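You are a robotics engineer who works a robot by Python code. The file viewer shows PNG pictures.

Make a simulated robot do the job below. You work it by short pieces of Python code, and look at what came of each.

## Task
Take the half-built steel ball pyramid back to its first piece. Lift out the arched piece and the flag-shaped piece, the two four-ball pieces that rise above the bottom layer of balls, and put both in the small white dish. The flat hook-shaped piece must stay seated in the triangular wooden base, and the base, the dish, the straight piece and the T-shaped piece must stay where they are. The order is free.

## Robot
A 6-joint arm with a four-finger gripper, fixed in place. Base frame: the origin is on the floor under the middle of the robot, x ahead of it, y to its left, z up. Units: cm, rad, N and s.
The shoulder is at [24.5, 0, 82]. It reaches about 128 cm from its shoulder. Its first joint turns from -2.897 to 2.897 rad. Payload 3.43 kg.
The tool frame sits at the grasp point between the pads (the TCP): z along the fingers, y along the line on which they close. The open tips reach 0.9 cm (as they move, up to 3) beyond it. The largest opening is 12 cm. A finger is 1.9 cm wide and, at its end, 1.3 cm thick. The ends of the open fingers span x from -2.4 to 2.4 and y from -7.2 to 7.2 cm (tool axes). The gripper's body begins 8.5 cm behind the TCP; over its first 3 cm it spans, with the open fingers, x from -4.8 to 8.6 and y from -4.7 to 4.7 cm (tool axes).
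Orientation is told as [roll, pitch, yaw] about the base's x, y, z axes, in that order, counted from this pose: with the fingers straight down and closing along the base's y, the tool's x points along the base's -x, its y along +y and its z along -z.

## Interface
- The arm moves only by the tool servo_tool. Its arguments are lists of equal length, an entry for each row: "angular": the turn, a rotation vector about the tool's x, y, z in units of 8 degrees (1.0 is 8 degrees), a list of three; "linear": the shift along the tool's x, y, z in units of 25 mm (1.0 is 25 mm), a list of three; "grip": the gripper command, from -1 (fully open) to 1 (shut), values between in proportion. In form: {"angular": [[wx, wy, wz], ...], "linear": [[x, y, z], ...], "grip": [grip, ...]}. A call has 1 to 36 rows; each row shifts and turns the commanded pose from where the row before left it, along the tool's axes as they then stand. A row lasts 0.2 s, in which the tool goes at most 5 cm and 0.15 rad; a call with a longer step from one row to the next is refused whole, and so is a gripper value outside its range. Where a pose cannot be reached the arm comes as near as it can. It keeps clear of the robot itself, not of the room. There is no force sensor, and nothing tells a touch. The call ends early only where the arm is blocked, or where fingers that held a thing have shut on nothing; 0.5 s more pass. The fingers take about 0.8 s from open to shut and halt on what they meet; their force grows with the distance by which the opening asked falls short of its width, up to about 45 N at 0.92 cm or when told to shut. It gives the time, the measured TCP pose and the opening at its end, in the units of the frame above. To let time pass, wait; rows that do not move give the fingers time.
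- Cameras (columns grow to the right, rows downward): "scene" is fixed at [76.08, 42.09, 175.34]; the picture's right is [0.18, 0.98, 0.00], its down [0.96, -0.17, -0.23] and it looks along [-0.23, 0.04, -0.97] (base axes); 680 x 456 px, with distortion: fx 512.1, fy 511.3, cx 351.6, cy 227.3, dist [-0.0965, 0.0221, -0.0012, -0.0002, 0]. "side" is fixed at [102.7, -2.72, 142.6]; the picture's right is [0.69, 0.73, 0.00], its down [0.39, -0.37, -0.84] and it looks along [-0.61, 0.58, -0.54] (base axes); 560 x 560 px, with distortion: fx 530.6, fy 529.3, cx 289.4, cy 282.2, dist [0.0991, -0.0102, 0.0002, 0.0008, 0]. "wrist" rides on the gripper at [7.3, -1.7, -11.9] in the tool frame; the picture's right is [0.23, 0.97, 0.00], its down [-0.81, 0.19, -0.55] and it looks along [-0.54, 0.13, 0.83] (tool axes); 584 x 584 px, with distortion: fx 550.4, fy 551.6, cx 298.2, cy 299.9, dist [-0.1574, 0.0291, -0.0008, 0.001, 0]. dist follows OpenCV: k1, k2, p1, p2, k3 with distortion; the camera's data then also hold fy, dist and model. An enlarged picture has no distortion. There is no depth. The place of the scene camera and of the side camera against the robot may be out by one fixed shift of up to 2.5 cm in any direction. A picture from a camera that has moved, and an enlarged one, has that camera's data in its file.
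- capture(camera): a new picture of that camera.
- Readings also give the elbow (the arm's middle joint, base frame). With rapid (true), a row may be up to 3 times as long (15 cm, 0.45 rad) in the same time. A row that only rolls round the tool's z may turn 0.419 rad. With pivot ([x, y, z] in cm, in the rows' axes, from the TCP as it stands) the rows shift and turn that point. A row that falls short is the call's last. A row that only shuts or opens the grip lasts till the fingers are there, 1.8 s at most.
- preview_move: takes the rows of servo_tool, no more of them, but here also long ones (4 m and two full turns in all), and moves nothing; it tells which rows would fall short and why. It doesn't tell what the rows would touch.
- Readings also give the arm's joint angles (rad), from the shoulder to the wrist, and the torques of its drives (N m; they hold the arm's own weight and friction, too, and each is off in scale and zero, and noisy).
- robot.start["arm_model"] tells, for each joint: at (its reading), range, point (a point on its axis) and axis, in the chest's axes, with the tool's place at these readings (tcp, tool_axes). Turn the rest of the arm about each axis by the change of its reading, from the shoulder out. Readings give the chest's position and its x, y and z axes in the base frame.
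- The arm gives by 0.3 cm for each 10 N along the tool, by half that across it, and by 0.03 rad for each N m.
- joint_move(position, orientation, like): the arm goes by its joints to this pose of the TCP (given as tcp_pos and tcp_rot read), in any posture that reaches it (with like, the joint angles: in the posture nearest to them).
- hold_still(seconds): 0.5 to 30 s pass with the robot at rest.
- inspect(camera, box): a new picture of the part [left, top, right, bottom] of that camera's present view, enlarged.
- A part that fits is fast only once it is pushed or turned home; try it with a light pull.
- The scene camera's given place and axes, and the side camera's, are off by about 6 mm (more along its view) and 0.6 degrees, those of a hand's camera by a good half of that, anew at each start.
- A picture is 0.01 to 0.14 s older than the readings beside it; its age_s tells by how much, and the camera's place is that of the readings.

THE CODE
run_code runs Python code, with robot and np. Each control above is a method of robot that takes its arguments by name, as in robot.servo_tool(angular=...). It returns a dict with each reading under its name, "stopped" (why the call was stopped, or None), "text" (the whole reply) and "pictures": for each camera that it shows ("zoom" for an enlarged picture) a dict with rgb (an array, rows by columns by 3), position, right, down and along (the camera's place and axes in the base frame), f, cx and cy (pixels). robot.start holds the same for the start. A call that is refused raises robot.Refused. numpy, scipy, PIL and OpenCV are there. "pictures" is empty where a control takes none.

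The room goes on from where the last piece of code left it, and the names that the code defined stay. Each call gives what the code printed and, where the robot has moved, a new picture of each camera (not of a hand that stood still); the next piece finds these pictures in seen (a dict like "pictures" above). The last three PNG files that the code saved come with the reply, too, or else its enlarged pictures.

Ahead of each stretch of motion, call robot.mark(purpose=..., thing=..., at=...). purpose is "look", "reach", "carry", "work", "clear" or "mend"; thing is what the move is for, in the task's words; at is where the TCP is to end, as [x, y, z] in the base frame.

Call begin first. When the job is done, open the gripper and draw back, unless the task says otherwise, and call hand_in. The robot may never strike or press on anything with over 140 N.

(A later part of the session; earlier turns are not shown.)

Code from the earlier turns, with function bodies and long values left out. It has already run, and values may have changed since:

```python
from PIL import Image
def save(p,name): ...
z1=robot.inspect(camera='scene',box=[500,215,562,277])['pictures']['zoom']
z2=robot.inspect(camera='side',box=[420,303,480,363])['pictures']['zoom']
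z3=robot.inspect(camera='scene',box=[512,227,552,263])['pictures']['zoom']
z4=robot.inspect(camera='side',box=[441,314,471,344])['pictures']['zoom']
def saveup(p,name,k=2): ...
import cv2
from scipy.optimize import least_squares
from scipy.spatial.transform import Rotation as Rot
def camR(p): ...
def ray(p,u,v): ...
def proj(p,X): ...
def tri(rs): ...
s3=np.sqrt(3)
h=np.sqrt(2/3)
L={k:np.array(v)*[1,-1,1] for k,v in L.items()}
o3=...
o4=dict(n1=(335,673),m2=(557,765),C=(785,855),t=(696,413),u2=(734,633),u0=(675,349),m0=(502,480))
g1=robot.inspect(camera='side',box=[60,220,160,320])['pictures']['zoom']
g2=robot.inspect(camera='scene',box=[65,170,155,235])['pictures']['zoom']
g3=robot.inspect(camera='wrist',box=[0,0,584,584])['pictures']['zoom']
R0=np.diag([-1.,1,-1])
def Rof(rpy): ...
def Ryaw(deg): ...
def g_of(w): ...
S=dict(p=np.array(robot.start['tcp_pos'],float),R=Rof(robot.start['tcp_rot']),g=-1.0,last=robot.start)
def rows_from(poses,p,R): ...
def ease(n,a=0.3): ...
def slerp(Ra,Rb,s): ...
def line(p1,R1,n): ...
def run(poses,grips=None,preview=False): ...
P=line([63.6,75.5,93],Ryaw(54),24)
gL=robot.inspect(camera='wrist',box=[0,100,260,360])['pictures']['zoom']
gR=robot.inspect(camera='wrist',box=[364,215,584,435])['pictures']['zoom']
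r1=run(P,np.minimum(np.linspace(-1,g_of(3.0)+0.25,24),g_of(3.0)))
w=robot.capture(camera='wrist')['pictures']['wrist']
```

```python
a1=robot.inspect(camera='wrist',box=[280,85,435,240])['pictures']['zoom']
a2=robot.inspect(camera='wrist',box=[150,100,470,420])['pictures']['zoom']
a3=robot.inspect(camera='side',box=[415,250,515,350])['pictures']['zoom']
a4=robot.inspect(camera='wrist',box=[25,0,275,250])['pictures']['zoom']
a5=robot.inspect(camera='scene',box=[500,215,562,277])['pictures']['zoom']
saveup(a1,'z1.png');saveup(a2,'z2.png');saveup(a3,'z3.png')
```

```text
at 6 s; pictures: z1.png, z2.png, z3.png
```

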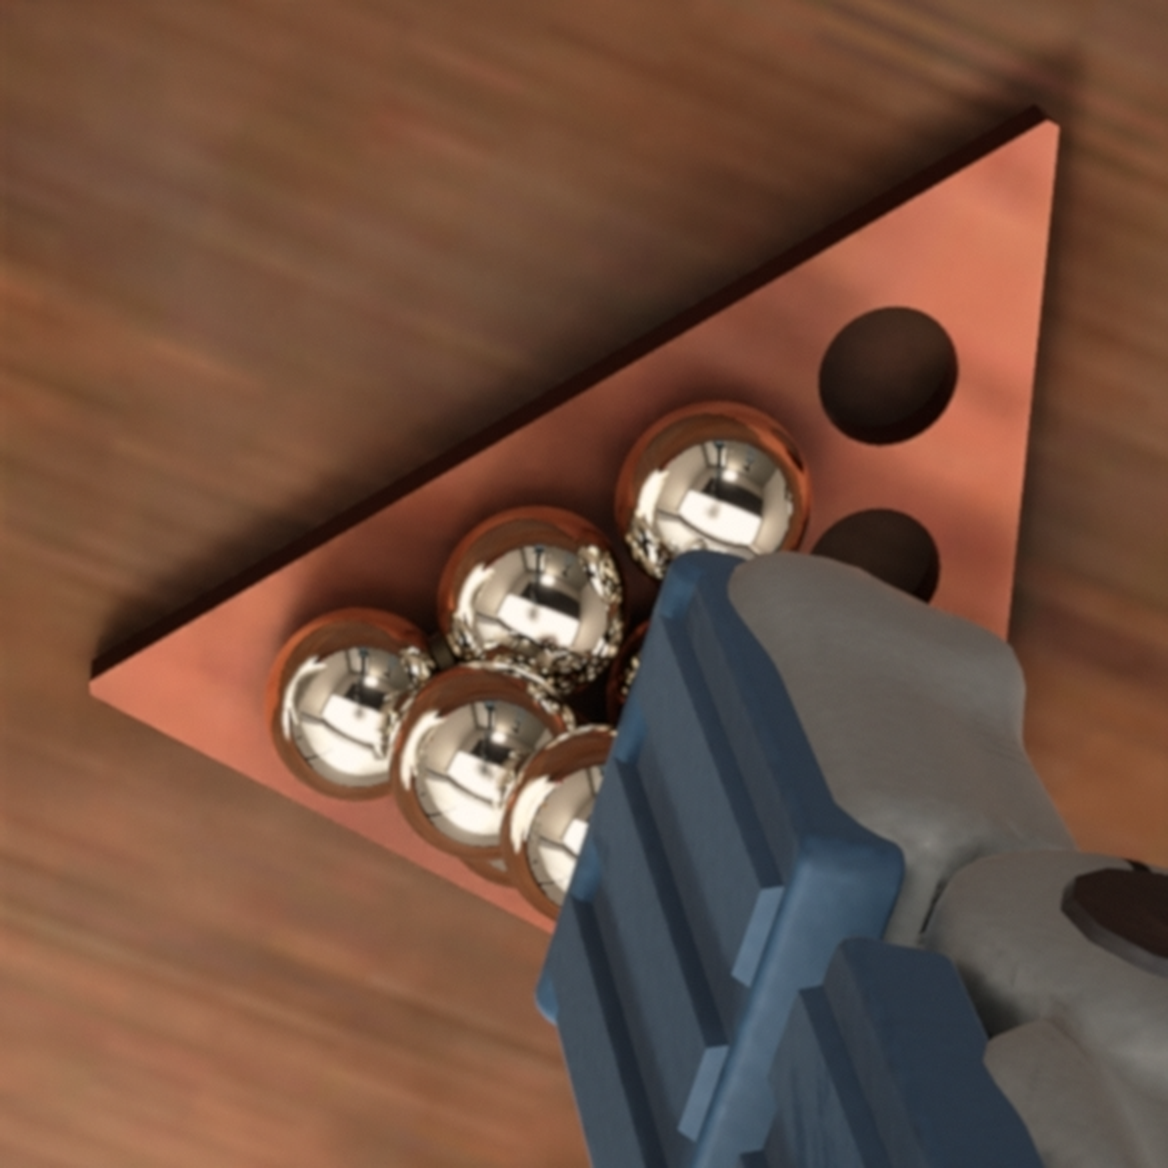

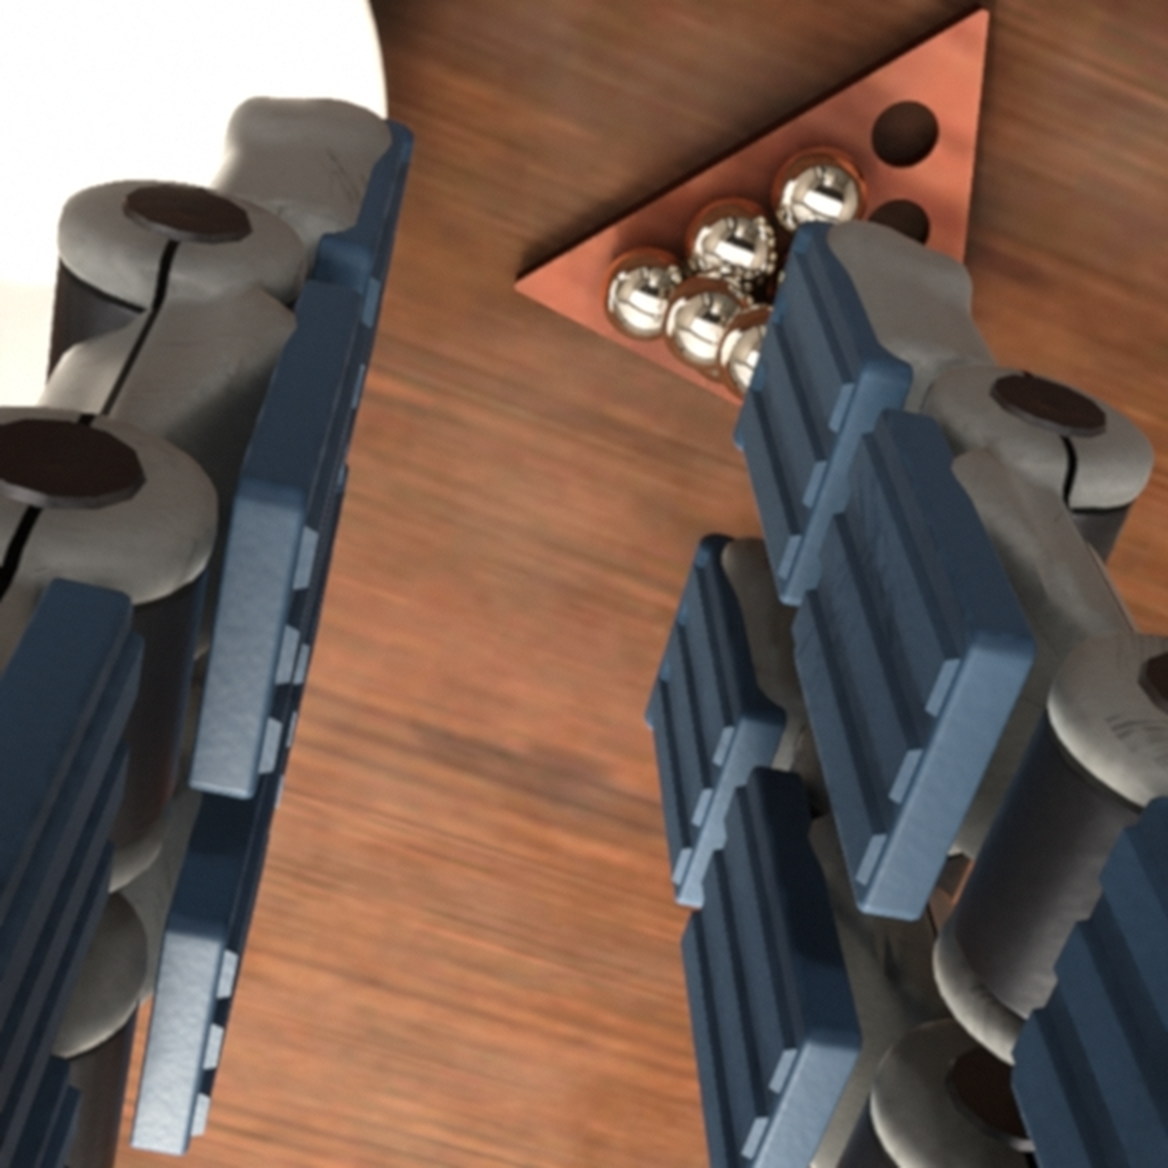

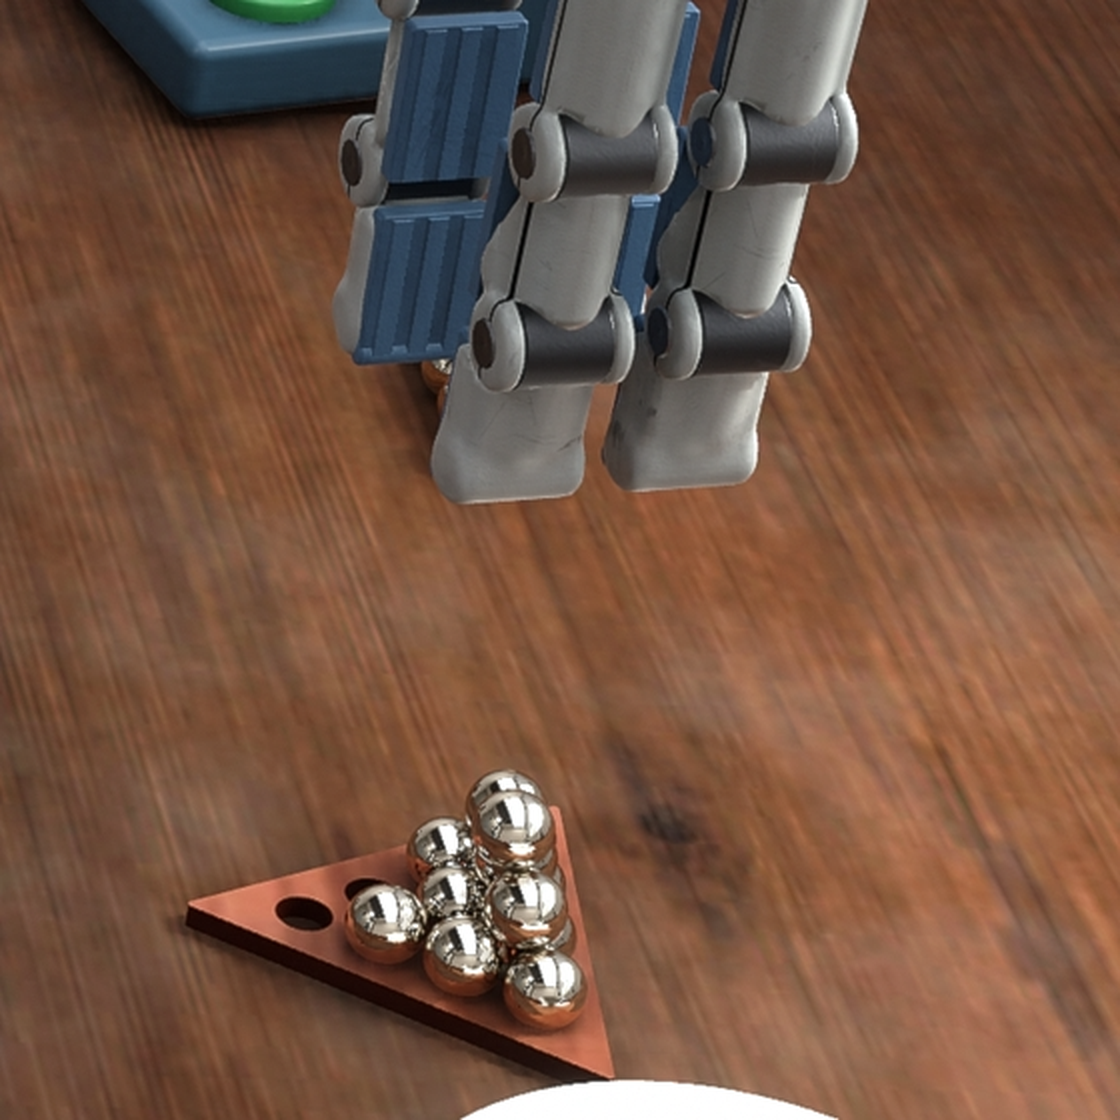

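```python
L={k:np.abs(v) for k,v in L.items()}
# lattice: x = B->C, y = inward (to A), z up (left-handed in the world)
names=['wt0','wt1','wt2','wr0','wr1','wr2','ct0','ct1','ct2','cr0','cr1','cr2','st0','st1','st2','sr0','sr1','sr2','sh0','sh1','sh2',
       'x','y','z','yaw','d','r','hb','rc','fx','fp','fy','z12','z3']
x0=dict.fromkeys(names,0.);x0.update(x=63.0,y=80.9,z=75.95,yaw=np.radians(-52),d=1.5,r=.73,hb=-.55,rc=4.7,fx=1.45,fp=.55,fy=.04,z12=.78,z3=2.85)
sig={**{f'wt{i}':.3 for i in range(3)},**{f'wr{i}':.006 for i in range(3)},**{f'{c}t{i}':.6 for i in range(3) for c in 'cs'},**{f'{c}r{i}':.01 for i in range(3) for c in 'cs'},**{f'sh{i}':1.5 for i in range(3)},'fy':.04,'z12':.07,'fx':.05,'r':.1}
def lat(q,v):
    ex=np.array([np.cos(q['yaw']),np.sin(q['yaw']),0]);ey=np.array([ex[1],-ex[0],0])
    v=np.array(v,float)-L['m1']
    return np.array([q['x'],q['y'],q['z']])+q['d']*(v[0]*ex+v[1]*ey+[0,0,v[2]])
def fix(q,p,cam,rd=None):
    p=dict(p);c={'wrist':'w','scene':'c','side':'s'}[cam]
    t=np.array([q[f'{c}t{i}'] for i in range(3)]);w=np.array([q[f'{c}r{i}'] for i in range(3)])
    U,_,V=np.linalg.svd(camR(p));Rc=U@V
    p['position']=np.array(p['position'])+Rc.T@t+(0 if cam=='wrist' else np.array([q[f'sh{i}'] for i in range(3)]))
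    Rc=Rot.from_rotvec(w).as_matrix()@Rc
    p['right'],p['down'],p['along']=Rc
    return p
def pt(q,k,rd):
    if isinstance(k,tuple):
        sy,sx,i=k  # finger side, pair, groove index from +x
        zk='z12' if rd['width']>10 else 'z3'
        return np.array(rd['tcp_pos'])+Rof(rd['tcp_rot'])@np.array([sx*q['fx']+(1.5-i)*q['fp'],sy*(rd['width']/2+q['fy']),q[zk]])
    if k in L: return lat(q,L[k])
    if k=='hA': return lat(q,(1.5,1.5*s3,0))+[0,0,q['hb']]
    if k=='hn0': return lat(q,(1,s3,0))+[0,0,q['hb']]
    if k[0]=='h': return lat(q,L[k[1:]])+[0,0,q['hb']]
    v={'cA':(1.5,1.5*s3,0),'cB':(0,0,0),'cC':(3,0,0)}[k];c=lat(q,L['m1']);e=lat(q,v)-c
    return c+e/np.linalg.norm(e)*q['rc']+[0,0,q['hb']]
OBS=[(z3,'scene',robot.start,o3,2),(z4,'side',robot.start,o4,2),
 (z1,'scene',robot.start,dict(cA=(196,112),cB=(487,173),cC=(305,389),hA=(253,161),hn0=(307,173)),1),
 (z2,'side',robot.start,dict(cA=(104,259),cB=(412,178),cC=(458,404),hA=(201,267)),1),
 (a1,'wrist',r1,{'n1':(713.5,501),'m2':(533,603),'C':(360,703),'u2':(487,761),'hA':(888.5,375.5),'cA':(1054,124),'cC':(90,686),(1,1,0):(676,604),(1,1,1):(629,741),(1,1,2):(586,875),(1,1,3):(545,1003)},2),
 (gR,'wrist',robot.start,{**{(1,1,i):v for i,v in enumerate([(951,102),(897,199),(845,293),(797,380)])},**{(1,-1,i):v for i,v in enumerate([(707,545),(664,622),(621,699),(582,768)])}},2),
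 (gL,'wrist',robot.start,{**{(-1,1,i):v for i,v in enumerate([(316,143),(317,246),(319,345),(321,436)])},**{(-1,-1,i):v for i,v in enumerate([(324,603),(326,684),(328,765),(329,838)])}},2),
 (a3,'side',r1,{(1,1,0):(365,354),(1,1,1):(400,351),(1,1,2):(435,349)},2)]
def resid(x,verbose=False):
    q=dict(zip(names,x));out=[]
    for p,cam,rd,ob,k in OBS:
        pf=fix(q,p,cam)
        for key,uv in ob.items():
            X=pt(q,key,rd);dist=(X-pf['position'])@pf['along']
            e=(proj(pf,X)[0]-((np.array(uv)+.5)/k-.5))*dist/p['f']
            out+=list(e/(0.02 if cam=='wrist' else 0.03))
            if verbose and np.linalg.norm(e)>.04: print(cam,key,np.round(e,3))
    out+=[(q[k]-x0[k])/s for k,s in sig.items()]
    return np.array(out)
def solve():
    global Q,COV
    so=least_squares(resid,[x0[k] for k in names],loss='soft_l1');Q=dict(zip(names,so.x));COV=np.linalg.inv(so.jac.T@so.jac)
    resid(so.x,True);print({k:(round(float(Q[k]),3),round(float(np.sqrt(COV[i,i])),3)) for i,k in enumerate(names)});print('t',lat(Q,L['t']),'yaw',np.degrees(Q['yaw']))
solve()
```

```text
scene t [ 0.004 -0.125]
side t [-0.105 -0.126]
side u2 [-0.017 -0.041]
side m0 [0.037 0.031]
scene cA [-0.045  0.006]
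{'wt0': (0.066, 0.068), 'wt1': (0.129, 0.075), 'wt2': (0.124, 0.075), 'wr0': (0.012, 0.004), 'wr1': (0.001, 0.004), 'wr2': (-0.004, 0.001), 'ct0': (0.207, 0.546), 'ct1': (-0.23, 0.582), 'ct2': (0.092, 0.49), 'cr0': (0.006, 0.006), 'cr1': (0.005, 0.005), 'cr2': (0.009, 0.005), 'st0': (-0.088, 0.528), 'st1': (0.096, 0.519), 'st2': (-0.05, 0.515), 'sr0': (-0.002, 0.005), 'sr1': (0.001, 0.004), 'sr2': (-0.002, 0.004), 'sh0': (-1.777, 0.652), 'sh1': (0.745, 0.721), 'sh2': (-0.622, 0.828), 'x': (61.147, 0.056), 'y': (81.183, 0.128), 'z': (75.666, 0.253), 'yaw': (-0.908, 0.003), 'd': (1.507, 0.015), 'r': (0.73, 0.1), 'hb': (-0.465, 0.024), 'rc': (4.669, 0.044), 'fx': (1.428, 0.007), 'fp': (0.576, 0.005), 'fy': (0.176, 0.021), 'z12': (0.777, 0.069), 'z3': (2.712, 0.084)}
t [61.95426609 80.8564716  78.12790941] yaw -52.02545535044662
at 6 s; pictures: none, as the robot has not moved
```

```python
def sil(pf,X,r,n=90):
    d=X-pf['position'];D=np.linalg.norm(d);d=d/D;a=np.cross(d,[1,0,0.1]);a/=np.linalg.norm(a);b=np.cross(d,a)
    th=np.linspace(0,2*np.pi,n,endpoint=False);rr=r*D/np.sqrt(D*D-r*r)
    return proj(pf,X+rr*(np.outer(np.cos(th),a)+np.outer(np.sin(th),b)))
def overlay(p,cam,name,balls=None,r=.72,k=2,crop=None,gamma=.7):
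    pf=fix(Q,p,cam);im=cv2.resize((255*(p['rgb']/255.)**gamma).astype(np.uint8),None,fx=k,fy=k,interpolation=cv2.INTER_CUBIC)
    if balls is None: balls={n:lat(Q,v) for n,v in L.items()}
    for n,X in balls.items():
        for u in (sil(pf,X,r,40)+.5)*k-.5: cv2.circle(im,(int(round(u[0])),int(round(u[1]))),1,(0,255,0),-1)
        u=(proj(pf,X)[0]+.5)*k;cv2.putText(im,n,(int(u[0]),int(u[1])),0,.6,(0,0,255),2)
    if crop: im=im[crop[1]*k:crop[3]*k,crop[0]*k:crop[2]*k]
    Image.fromarray(im).save(name)
overlay(z3,'scene','z1.png',k=3,crop=(160,100,540,450));overlay(z4,'side','z2.png',k=3,crop=(90,110,470,500));overlay(a1,'wrist','z3.png',k=3,crop=(110,170,450,490))
```

```text
at 6 s; pictures: z1.png, z2.png, z3.png
```

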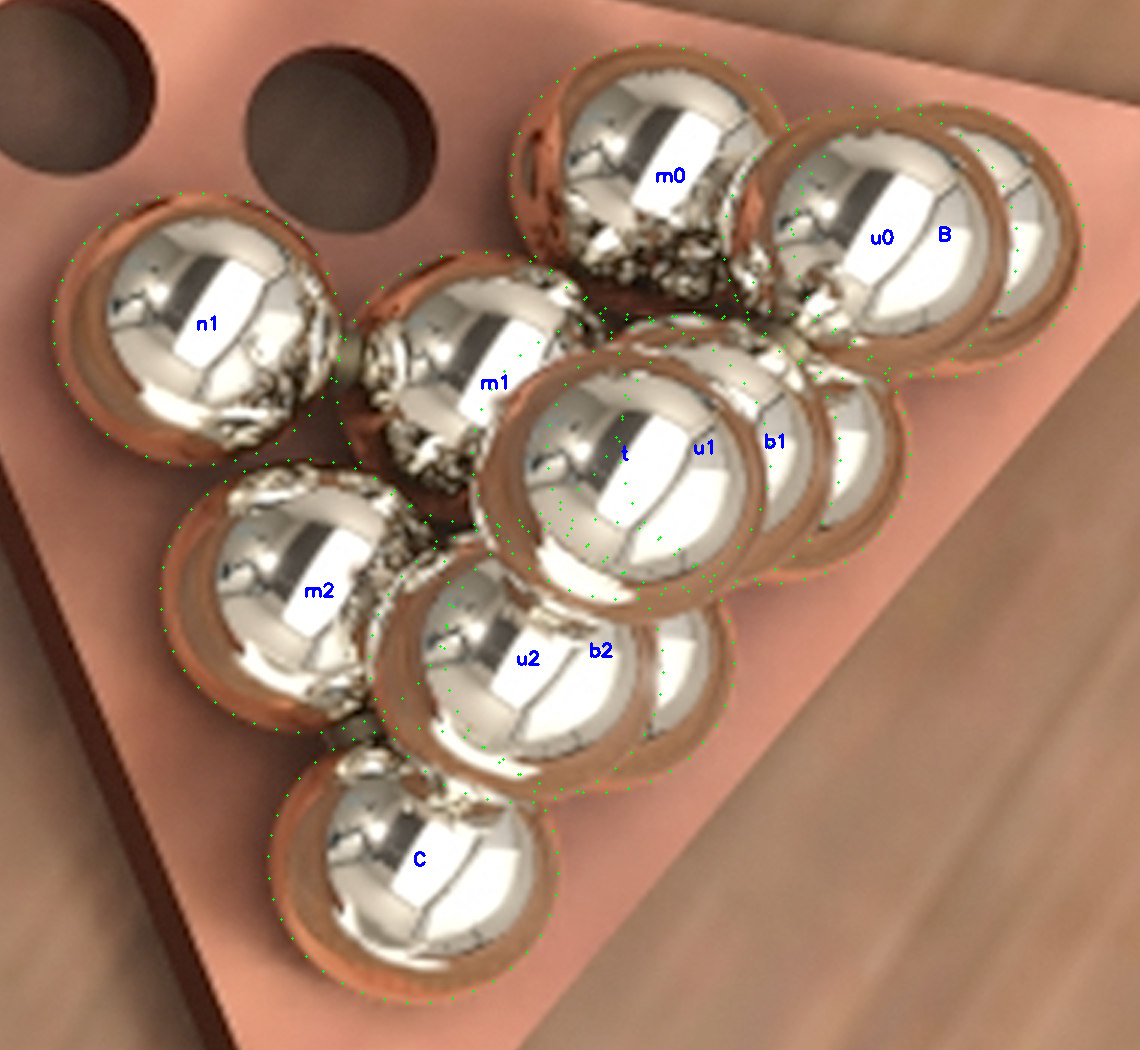

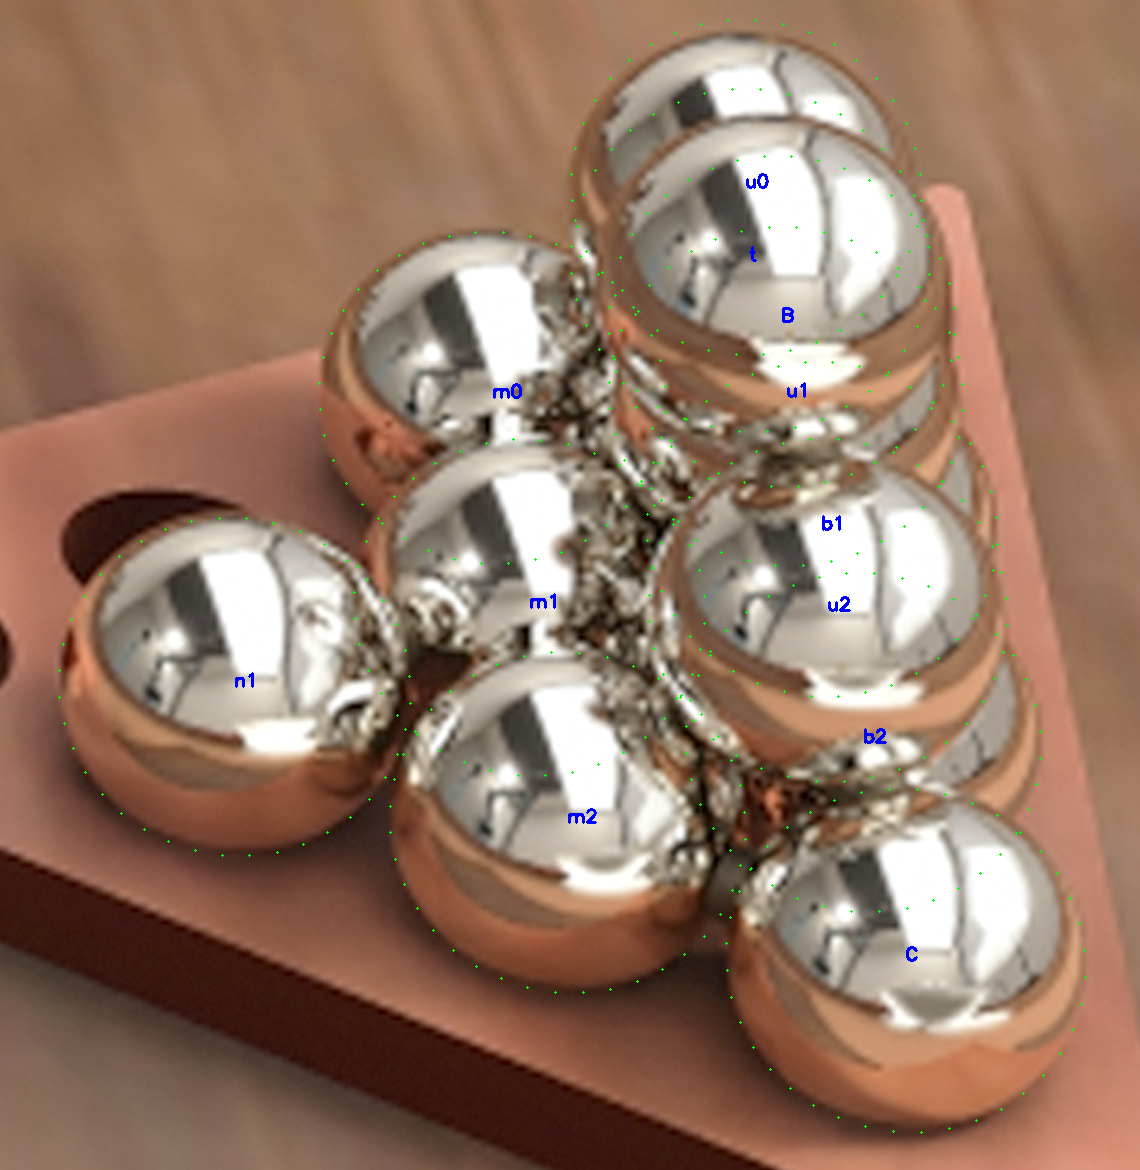

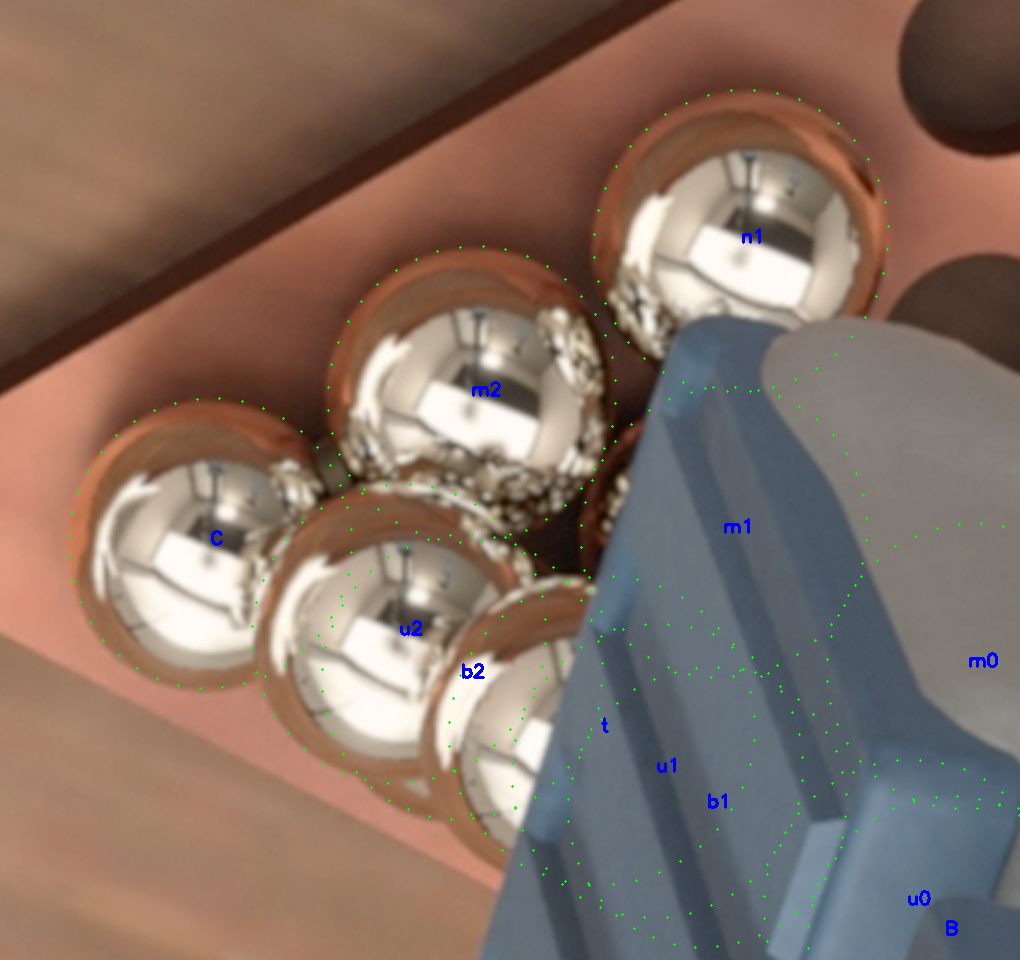

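```python
for k in ['tx','ty','tz','uz']:
    names.append(k);x0[k]=0.;sig[k]=.3
_pt=pt
def pt(q,k,rd=None):
    X=_pt(q,k,rd)
    if k=='t': X=X+[q['tx'],q['ty'],q['tz']]
    if k in('u0','u1','u2'): X=X+[0,0,q['uz']]
    return X
sig['fy']=.2
solve();print(pt(Q,'t'))
def totool(X,rd): return Rof(rd['tcp_rot']).T@(X-np.array(rd['tcp_pos']))
for a,b in [((143,230),(175,675)),((673,405),(870,688)),((728,725),(1025,779))]:
    X,e=tri([ray(fix(Q,g1,'side'),a[0]/2,a[1]/2),ray(fix(Q,g2,'scene'),b[0]/2,b[1]/2)]);print(totool(X,robot.start),e)
def onplane(pf,uv,rd,ax,val):
    o,d=ray(pf,*uv);R=Rof(rd['tcp_rot']);o=totool(o,rd);d=R.T@d;return o+d*(val-o[ax])/d[ax]
b1_=robot.inspect(camera='side',box=[425,200,525,300])['pictures']['zoom']
b2_=robot.inspect(camera='wrist',box=[0,0,584,584])['pictures']['zoom']
saveup(b1_,'z1.png');saveup(b2_,'z2.png')
```

```text
side m0 [0.04  0.009]
scene cA [-0.05   0.005]
{'wt0': (0.058, 0.068), 'wt1': (0.163, 0.074), 'wt2': (0.097, 0.075), 'wr0': (0.01, 0.004), 'wr1': (0.001, 0.004), 'wr2': (-0.005, 0.001), 'ct0': (0.129, 0.53), 'ct1': (-0.049, 0.527), 'ct2': (0.061, 0.488), 'cr0': (0.001, 0.006), 'cr1': (0.004, 0.006), 'cr2': (0.009, 0.005), 'st0': (-0.128, 0.526), 'st1': (0.011, 0.51), 'st2': (0.076, 0.513), 'sr0': (-0.004, 0.005), 'sr1': (0.002, 0.004), 'sr2': (-0.004, 0.004), 'sh0': (-1.428, 0.622), 'sh1': (0.555, 0.712), 'sh2': (-0.665, 0.812), 'x': (61.116, 0.055), 'y': (81.155, 0.124), 'z': (75.67, 0.246), 'yaw': (-0.909, 0.003), 'd': (1.513, 0.015), 'r': (0.73, 0.1), 'hb': (-0.487, 0.023), 'rc': (4.676, 0.043), 'fx': (1.429, 0.007), 'fp': (0.577, 0.005), 'fy': (0.189, 0.021), 'z12': (0.779, 0.069), 'z3': (2.741, 0.084), 'tx': (0.133, 0.032), 'ty': (-0.004, 0.051), 'tz': (-0.115, 0.067), 'uz': (-0.069, 0.027)}
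t [61.92576119 80.82726105 78.1413144 ] yaw -52.05709050842046
[62.05923604 80.82312502 78.02605484]
[-2.42790129  2.6428926  -9.30973476] [np.float64(0.0029409688055351763), np.float64(0.002940968805526682)]
[-2.40782309  6.90393525 -5.94017434] [np.float64(0.00892388558995532), np.float64(0.008923885589954463)]
[-2.40306612  6.82115135 -2.52420808] [np.float64(0.007151873281454601), np.float64(0.007151873281463264)]
at 6 s; pictures: z1.png, z2.png
```

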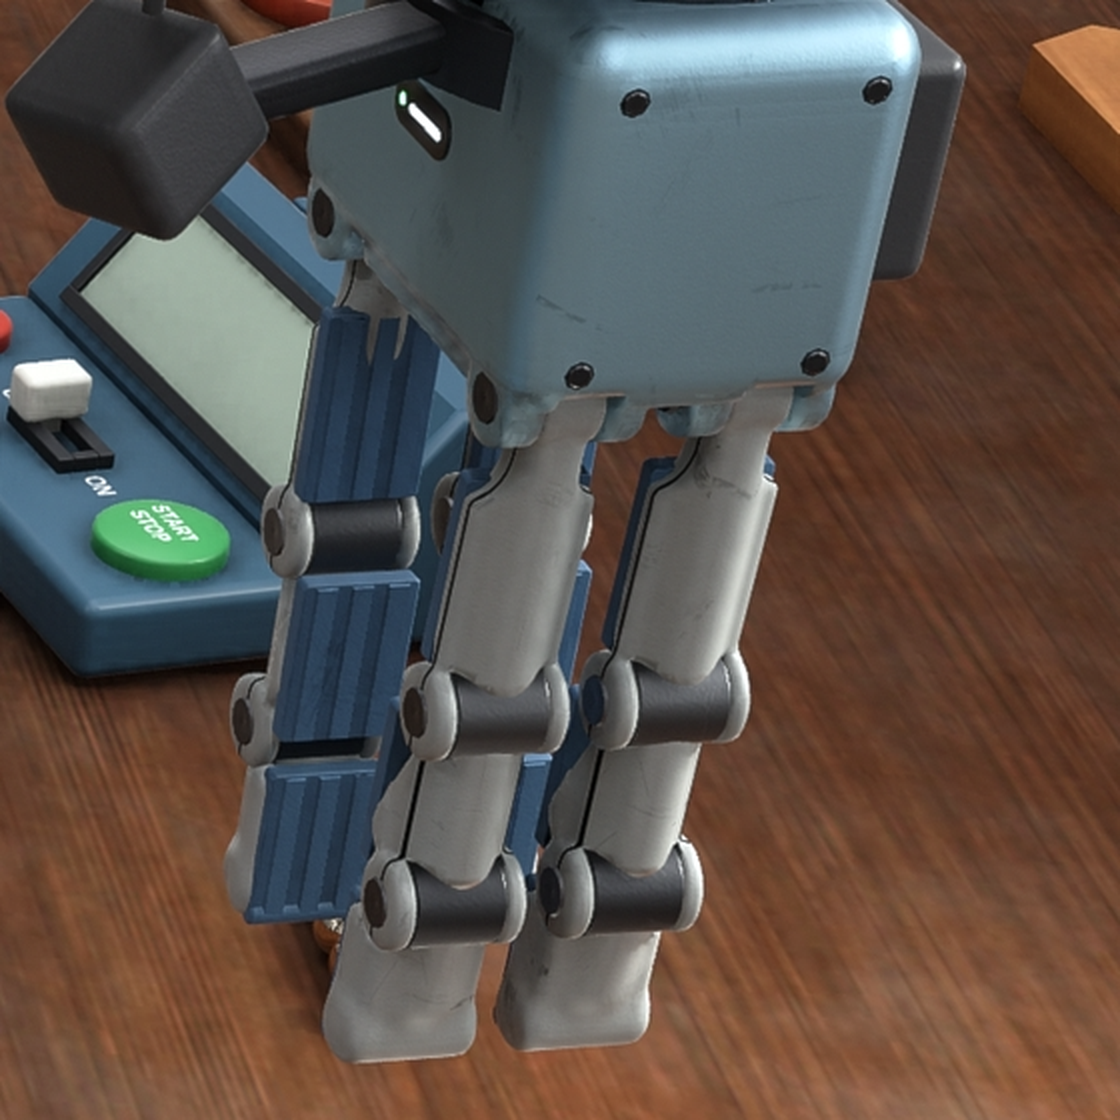

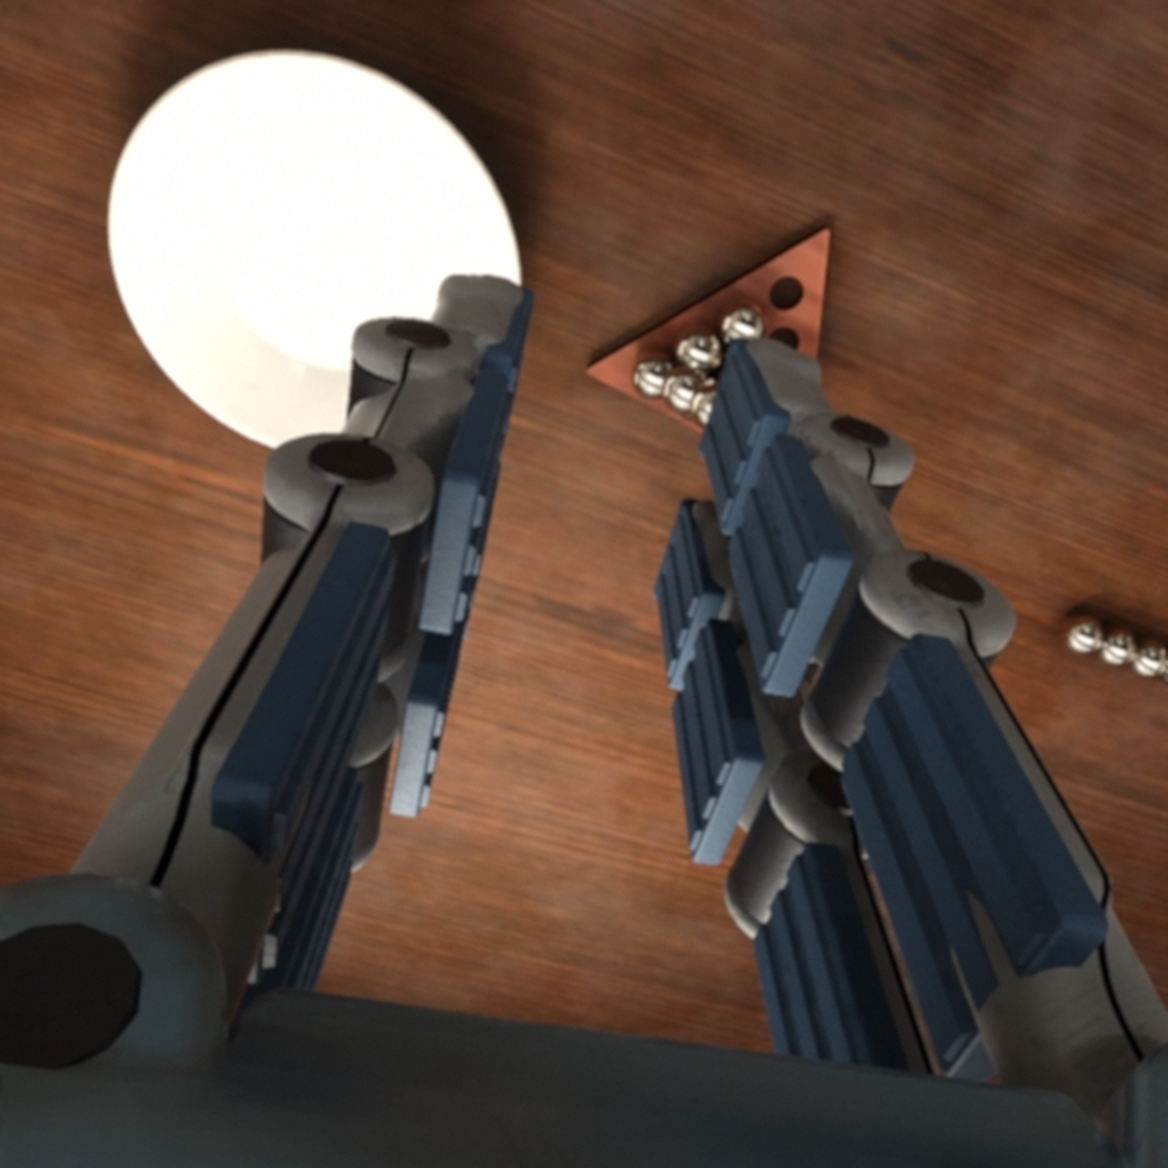

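```python
def adv(w): return np.sqrt(5.43**2-(w/2-1.71)**2)-5.43
RF=Ryaw(54.3);T=pt(Q,'t')
tgt=T-RF@np.array([1.35,0,0]);tgt[2]=82.7
robot.mark(purpose='reach',thing='flag-shaped piece',at=[float(tgt[0]),float(tgt[1]),80.45])
p0=S['p'].copy();n=10;ss=ease(n,.4)
P=[]
for s in ss:
    sx=1-(1-s)**1.6
    P.append((np.r_[p0[:2]+sx*(tgt[:2]-p0[:2]),p0[2]+s*(tgt[2]-p0[2])],slerp(S['R'],RF,s)))
r2=run(P,[g_of(2.5)]*n)
c1=robot.inspect(camera='wrist',box=[215,25,465,275])['pictures']['zoom']
c2=robot.inspect(camera='wrist',box=[245,110,395,260])['pictures']['zoom']
c3=robot.inspect(camera='side',box=[425,290,485,350])['pictures']['zoom']
saveup(c1,'z1.png');saveup(c2,'z2.png');saveup(c3,'z3.png')
```

```text
max step 2.0136945659321857 0.0008105834973072535
t: 8.2
tcp_pos: [62.91, 81.94, 82.83]
tcp_rot: [0.003, 0.002, 0.945]
width: 2.48
joint angles: [-1.147, 0.819, 0.0, 1.754, -0.01, 1.566, 0.202]
joint torques: [-0.15, -49.28, -1.24, -18.59, 0.11, -0.26, 0.11]
elbow: [39.7, 33.22, 116.4]
joints allow a turn about the tool's z of: [2.793, -3.142]
chest position: [25.5, 0.01, 81.59]
chest axes: [[0.9999, 0.0001, -0.0133], [-0.0001, 1.0, -0.0001], [0.0133, 0.0001, 0.9999]]
stopped None err [0.063 0.021 0.13 ] [ 0.0001  0.0036 -0.0027]
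at 8 s; pictures: scene, wrist, side, z1.png, z2.png, z3.png
```

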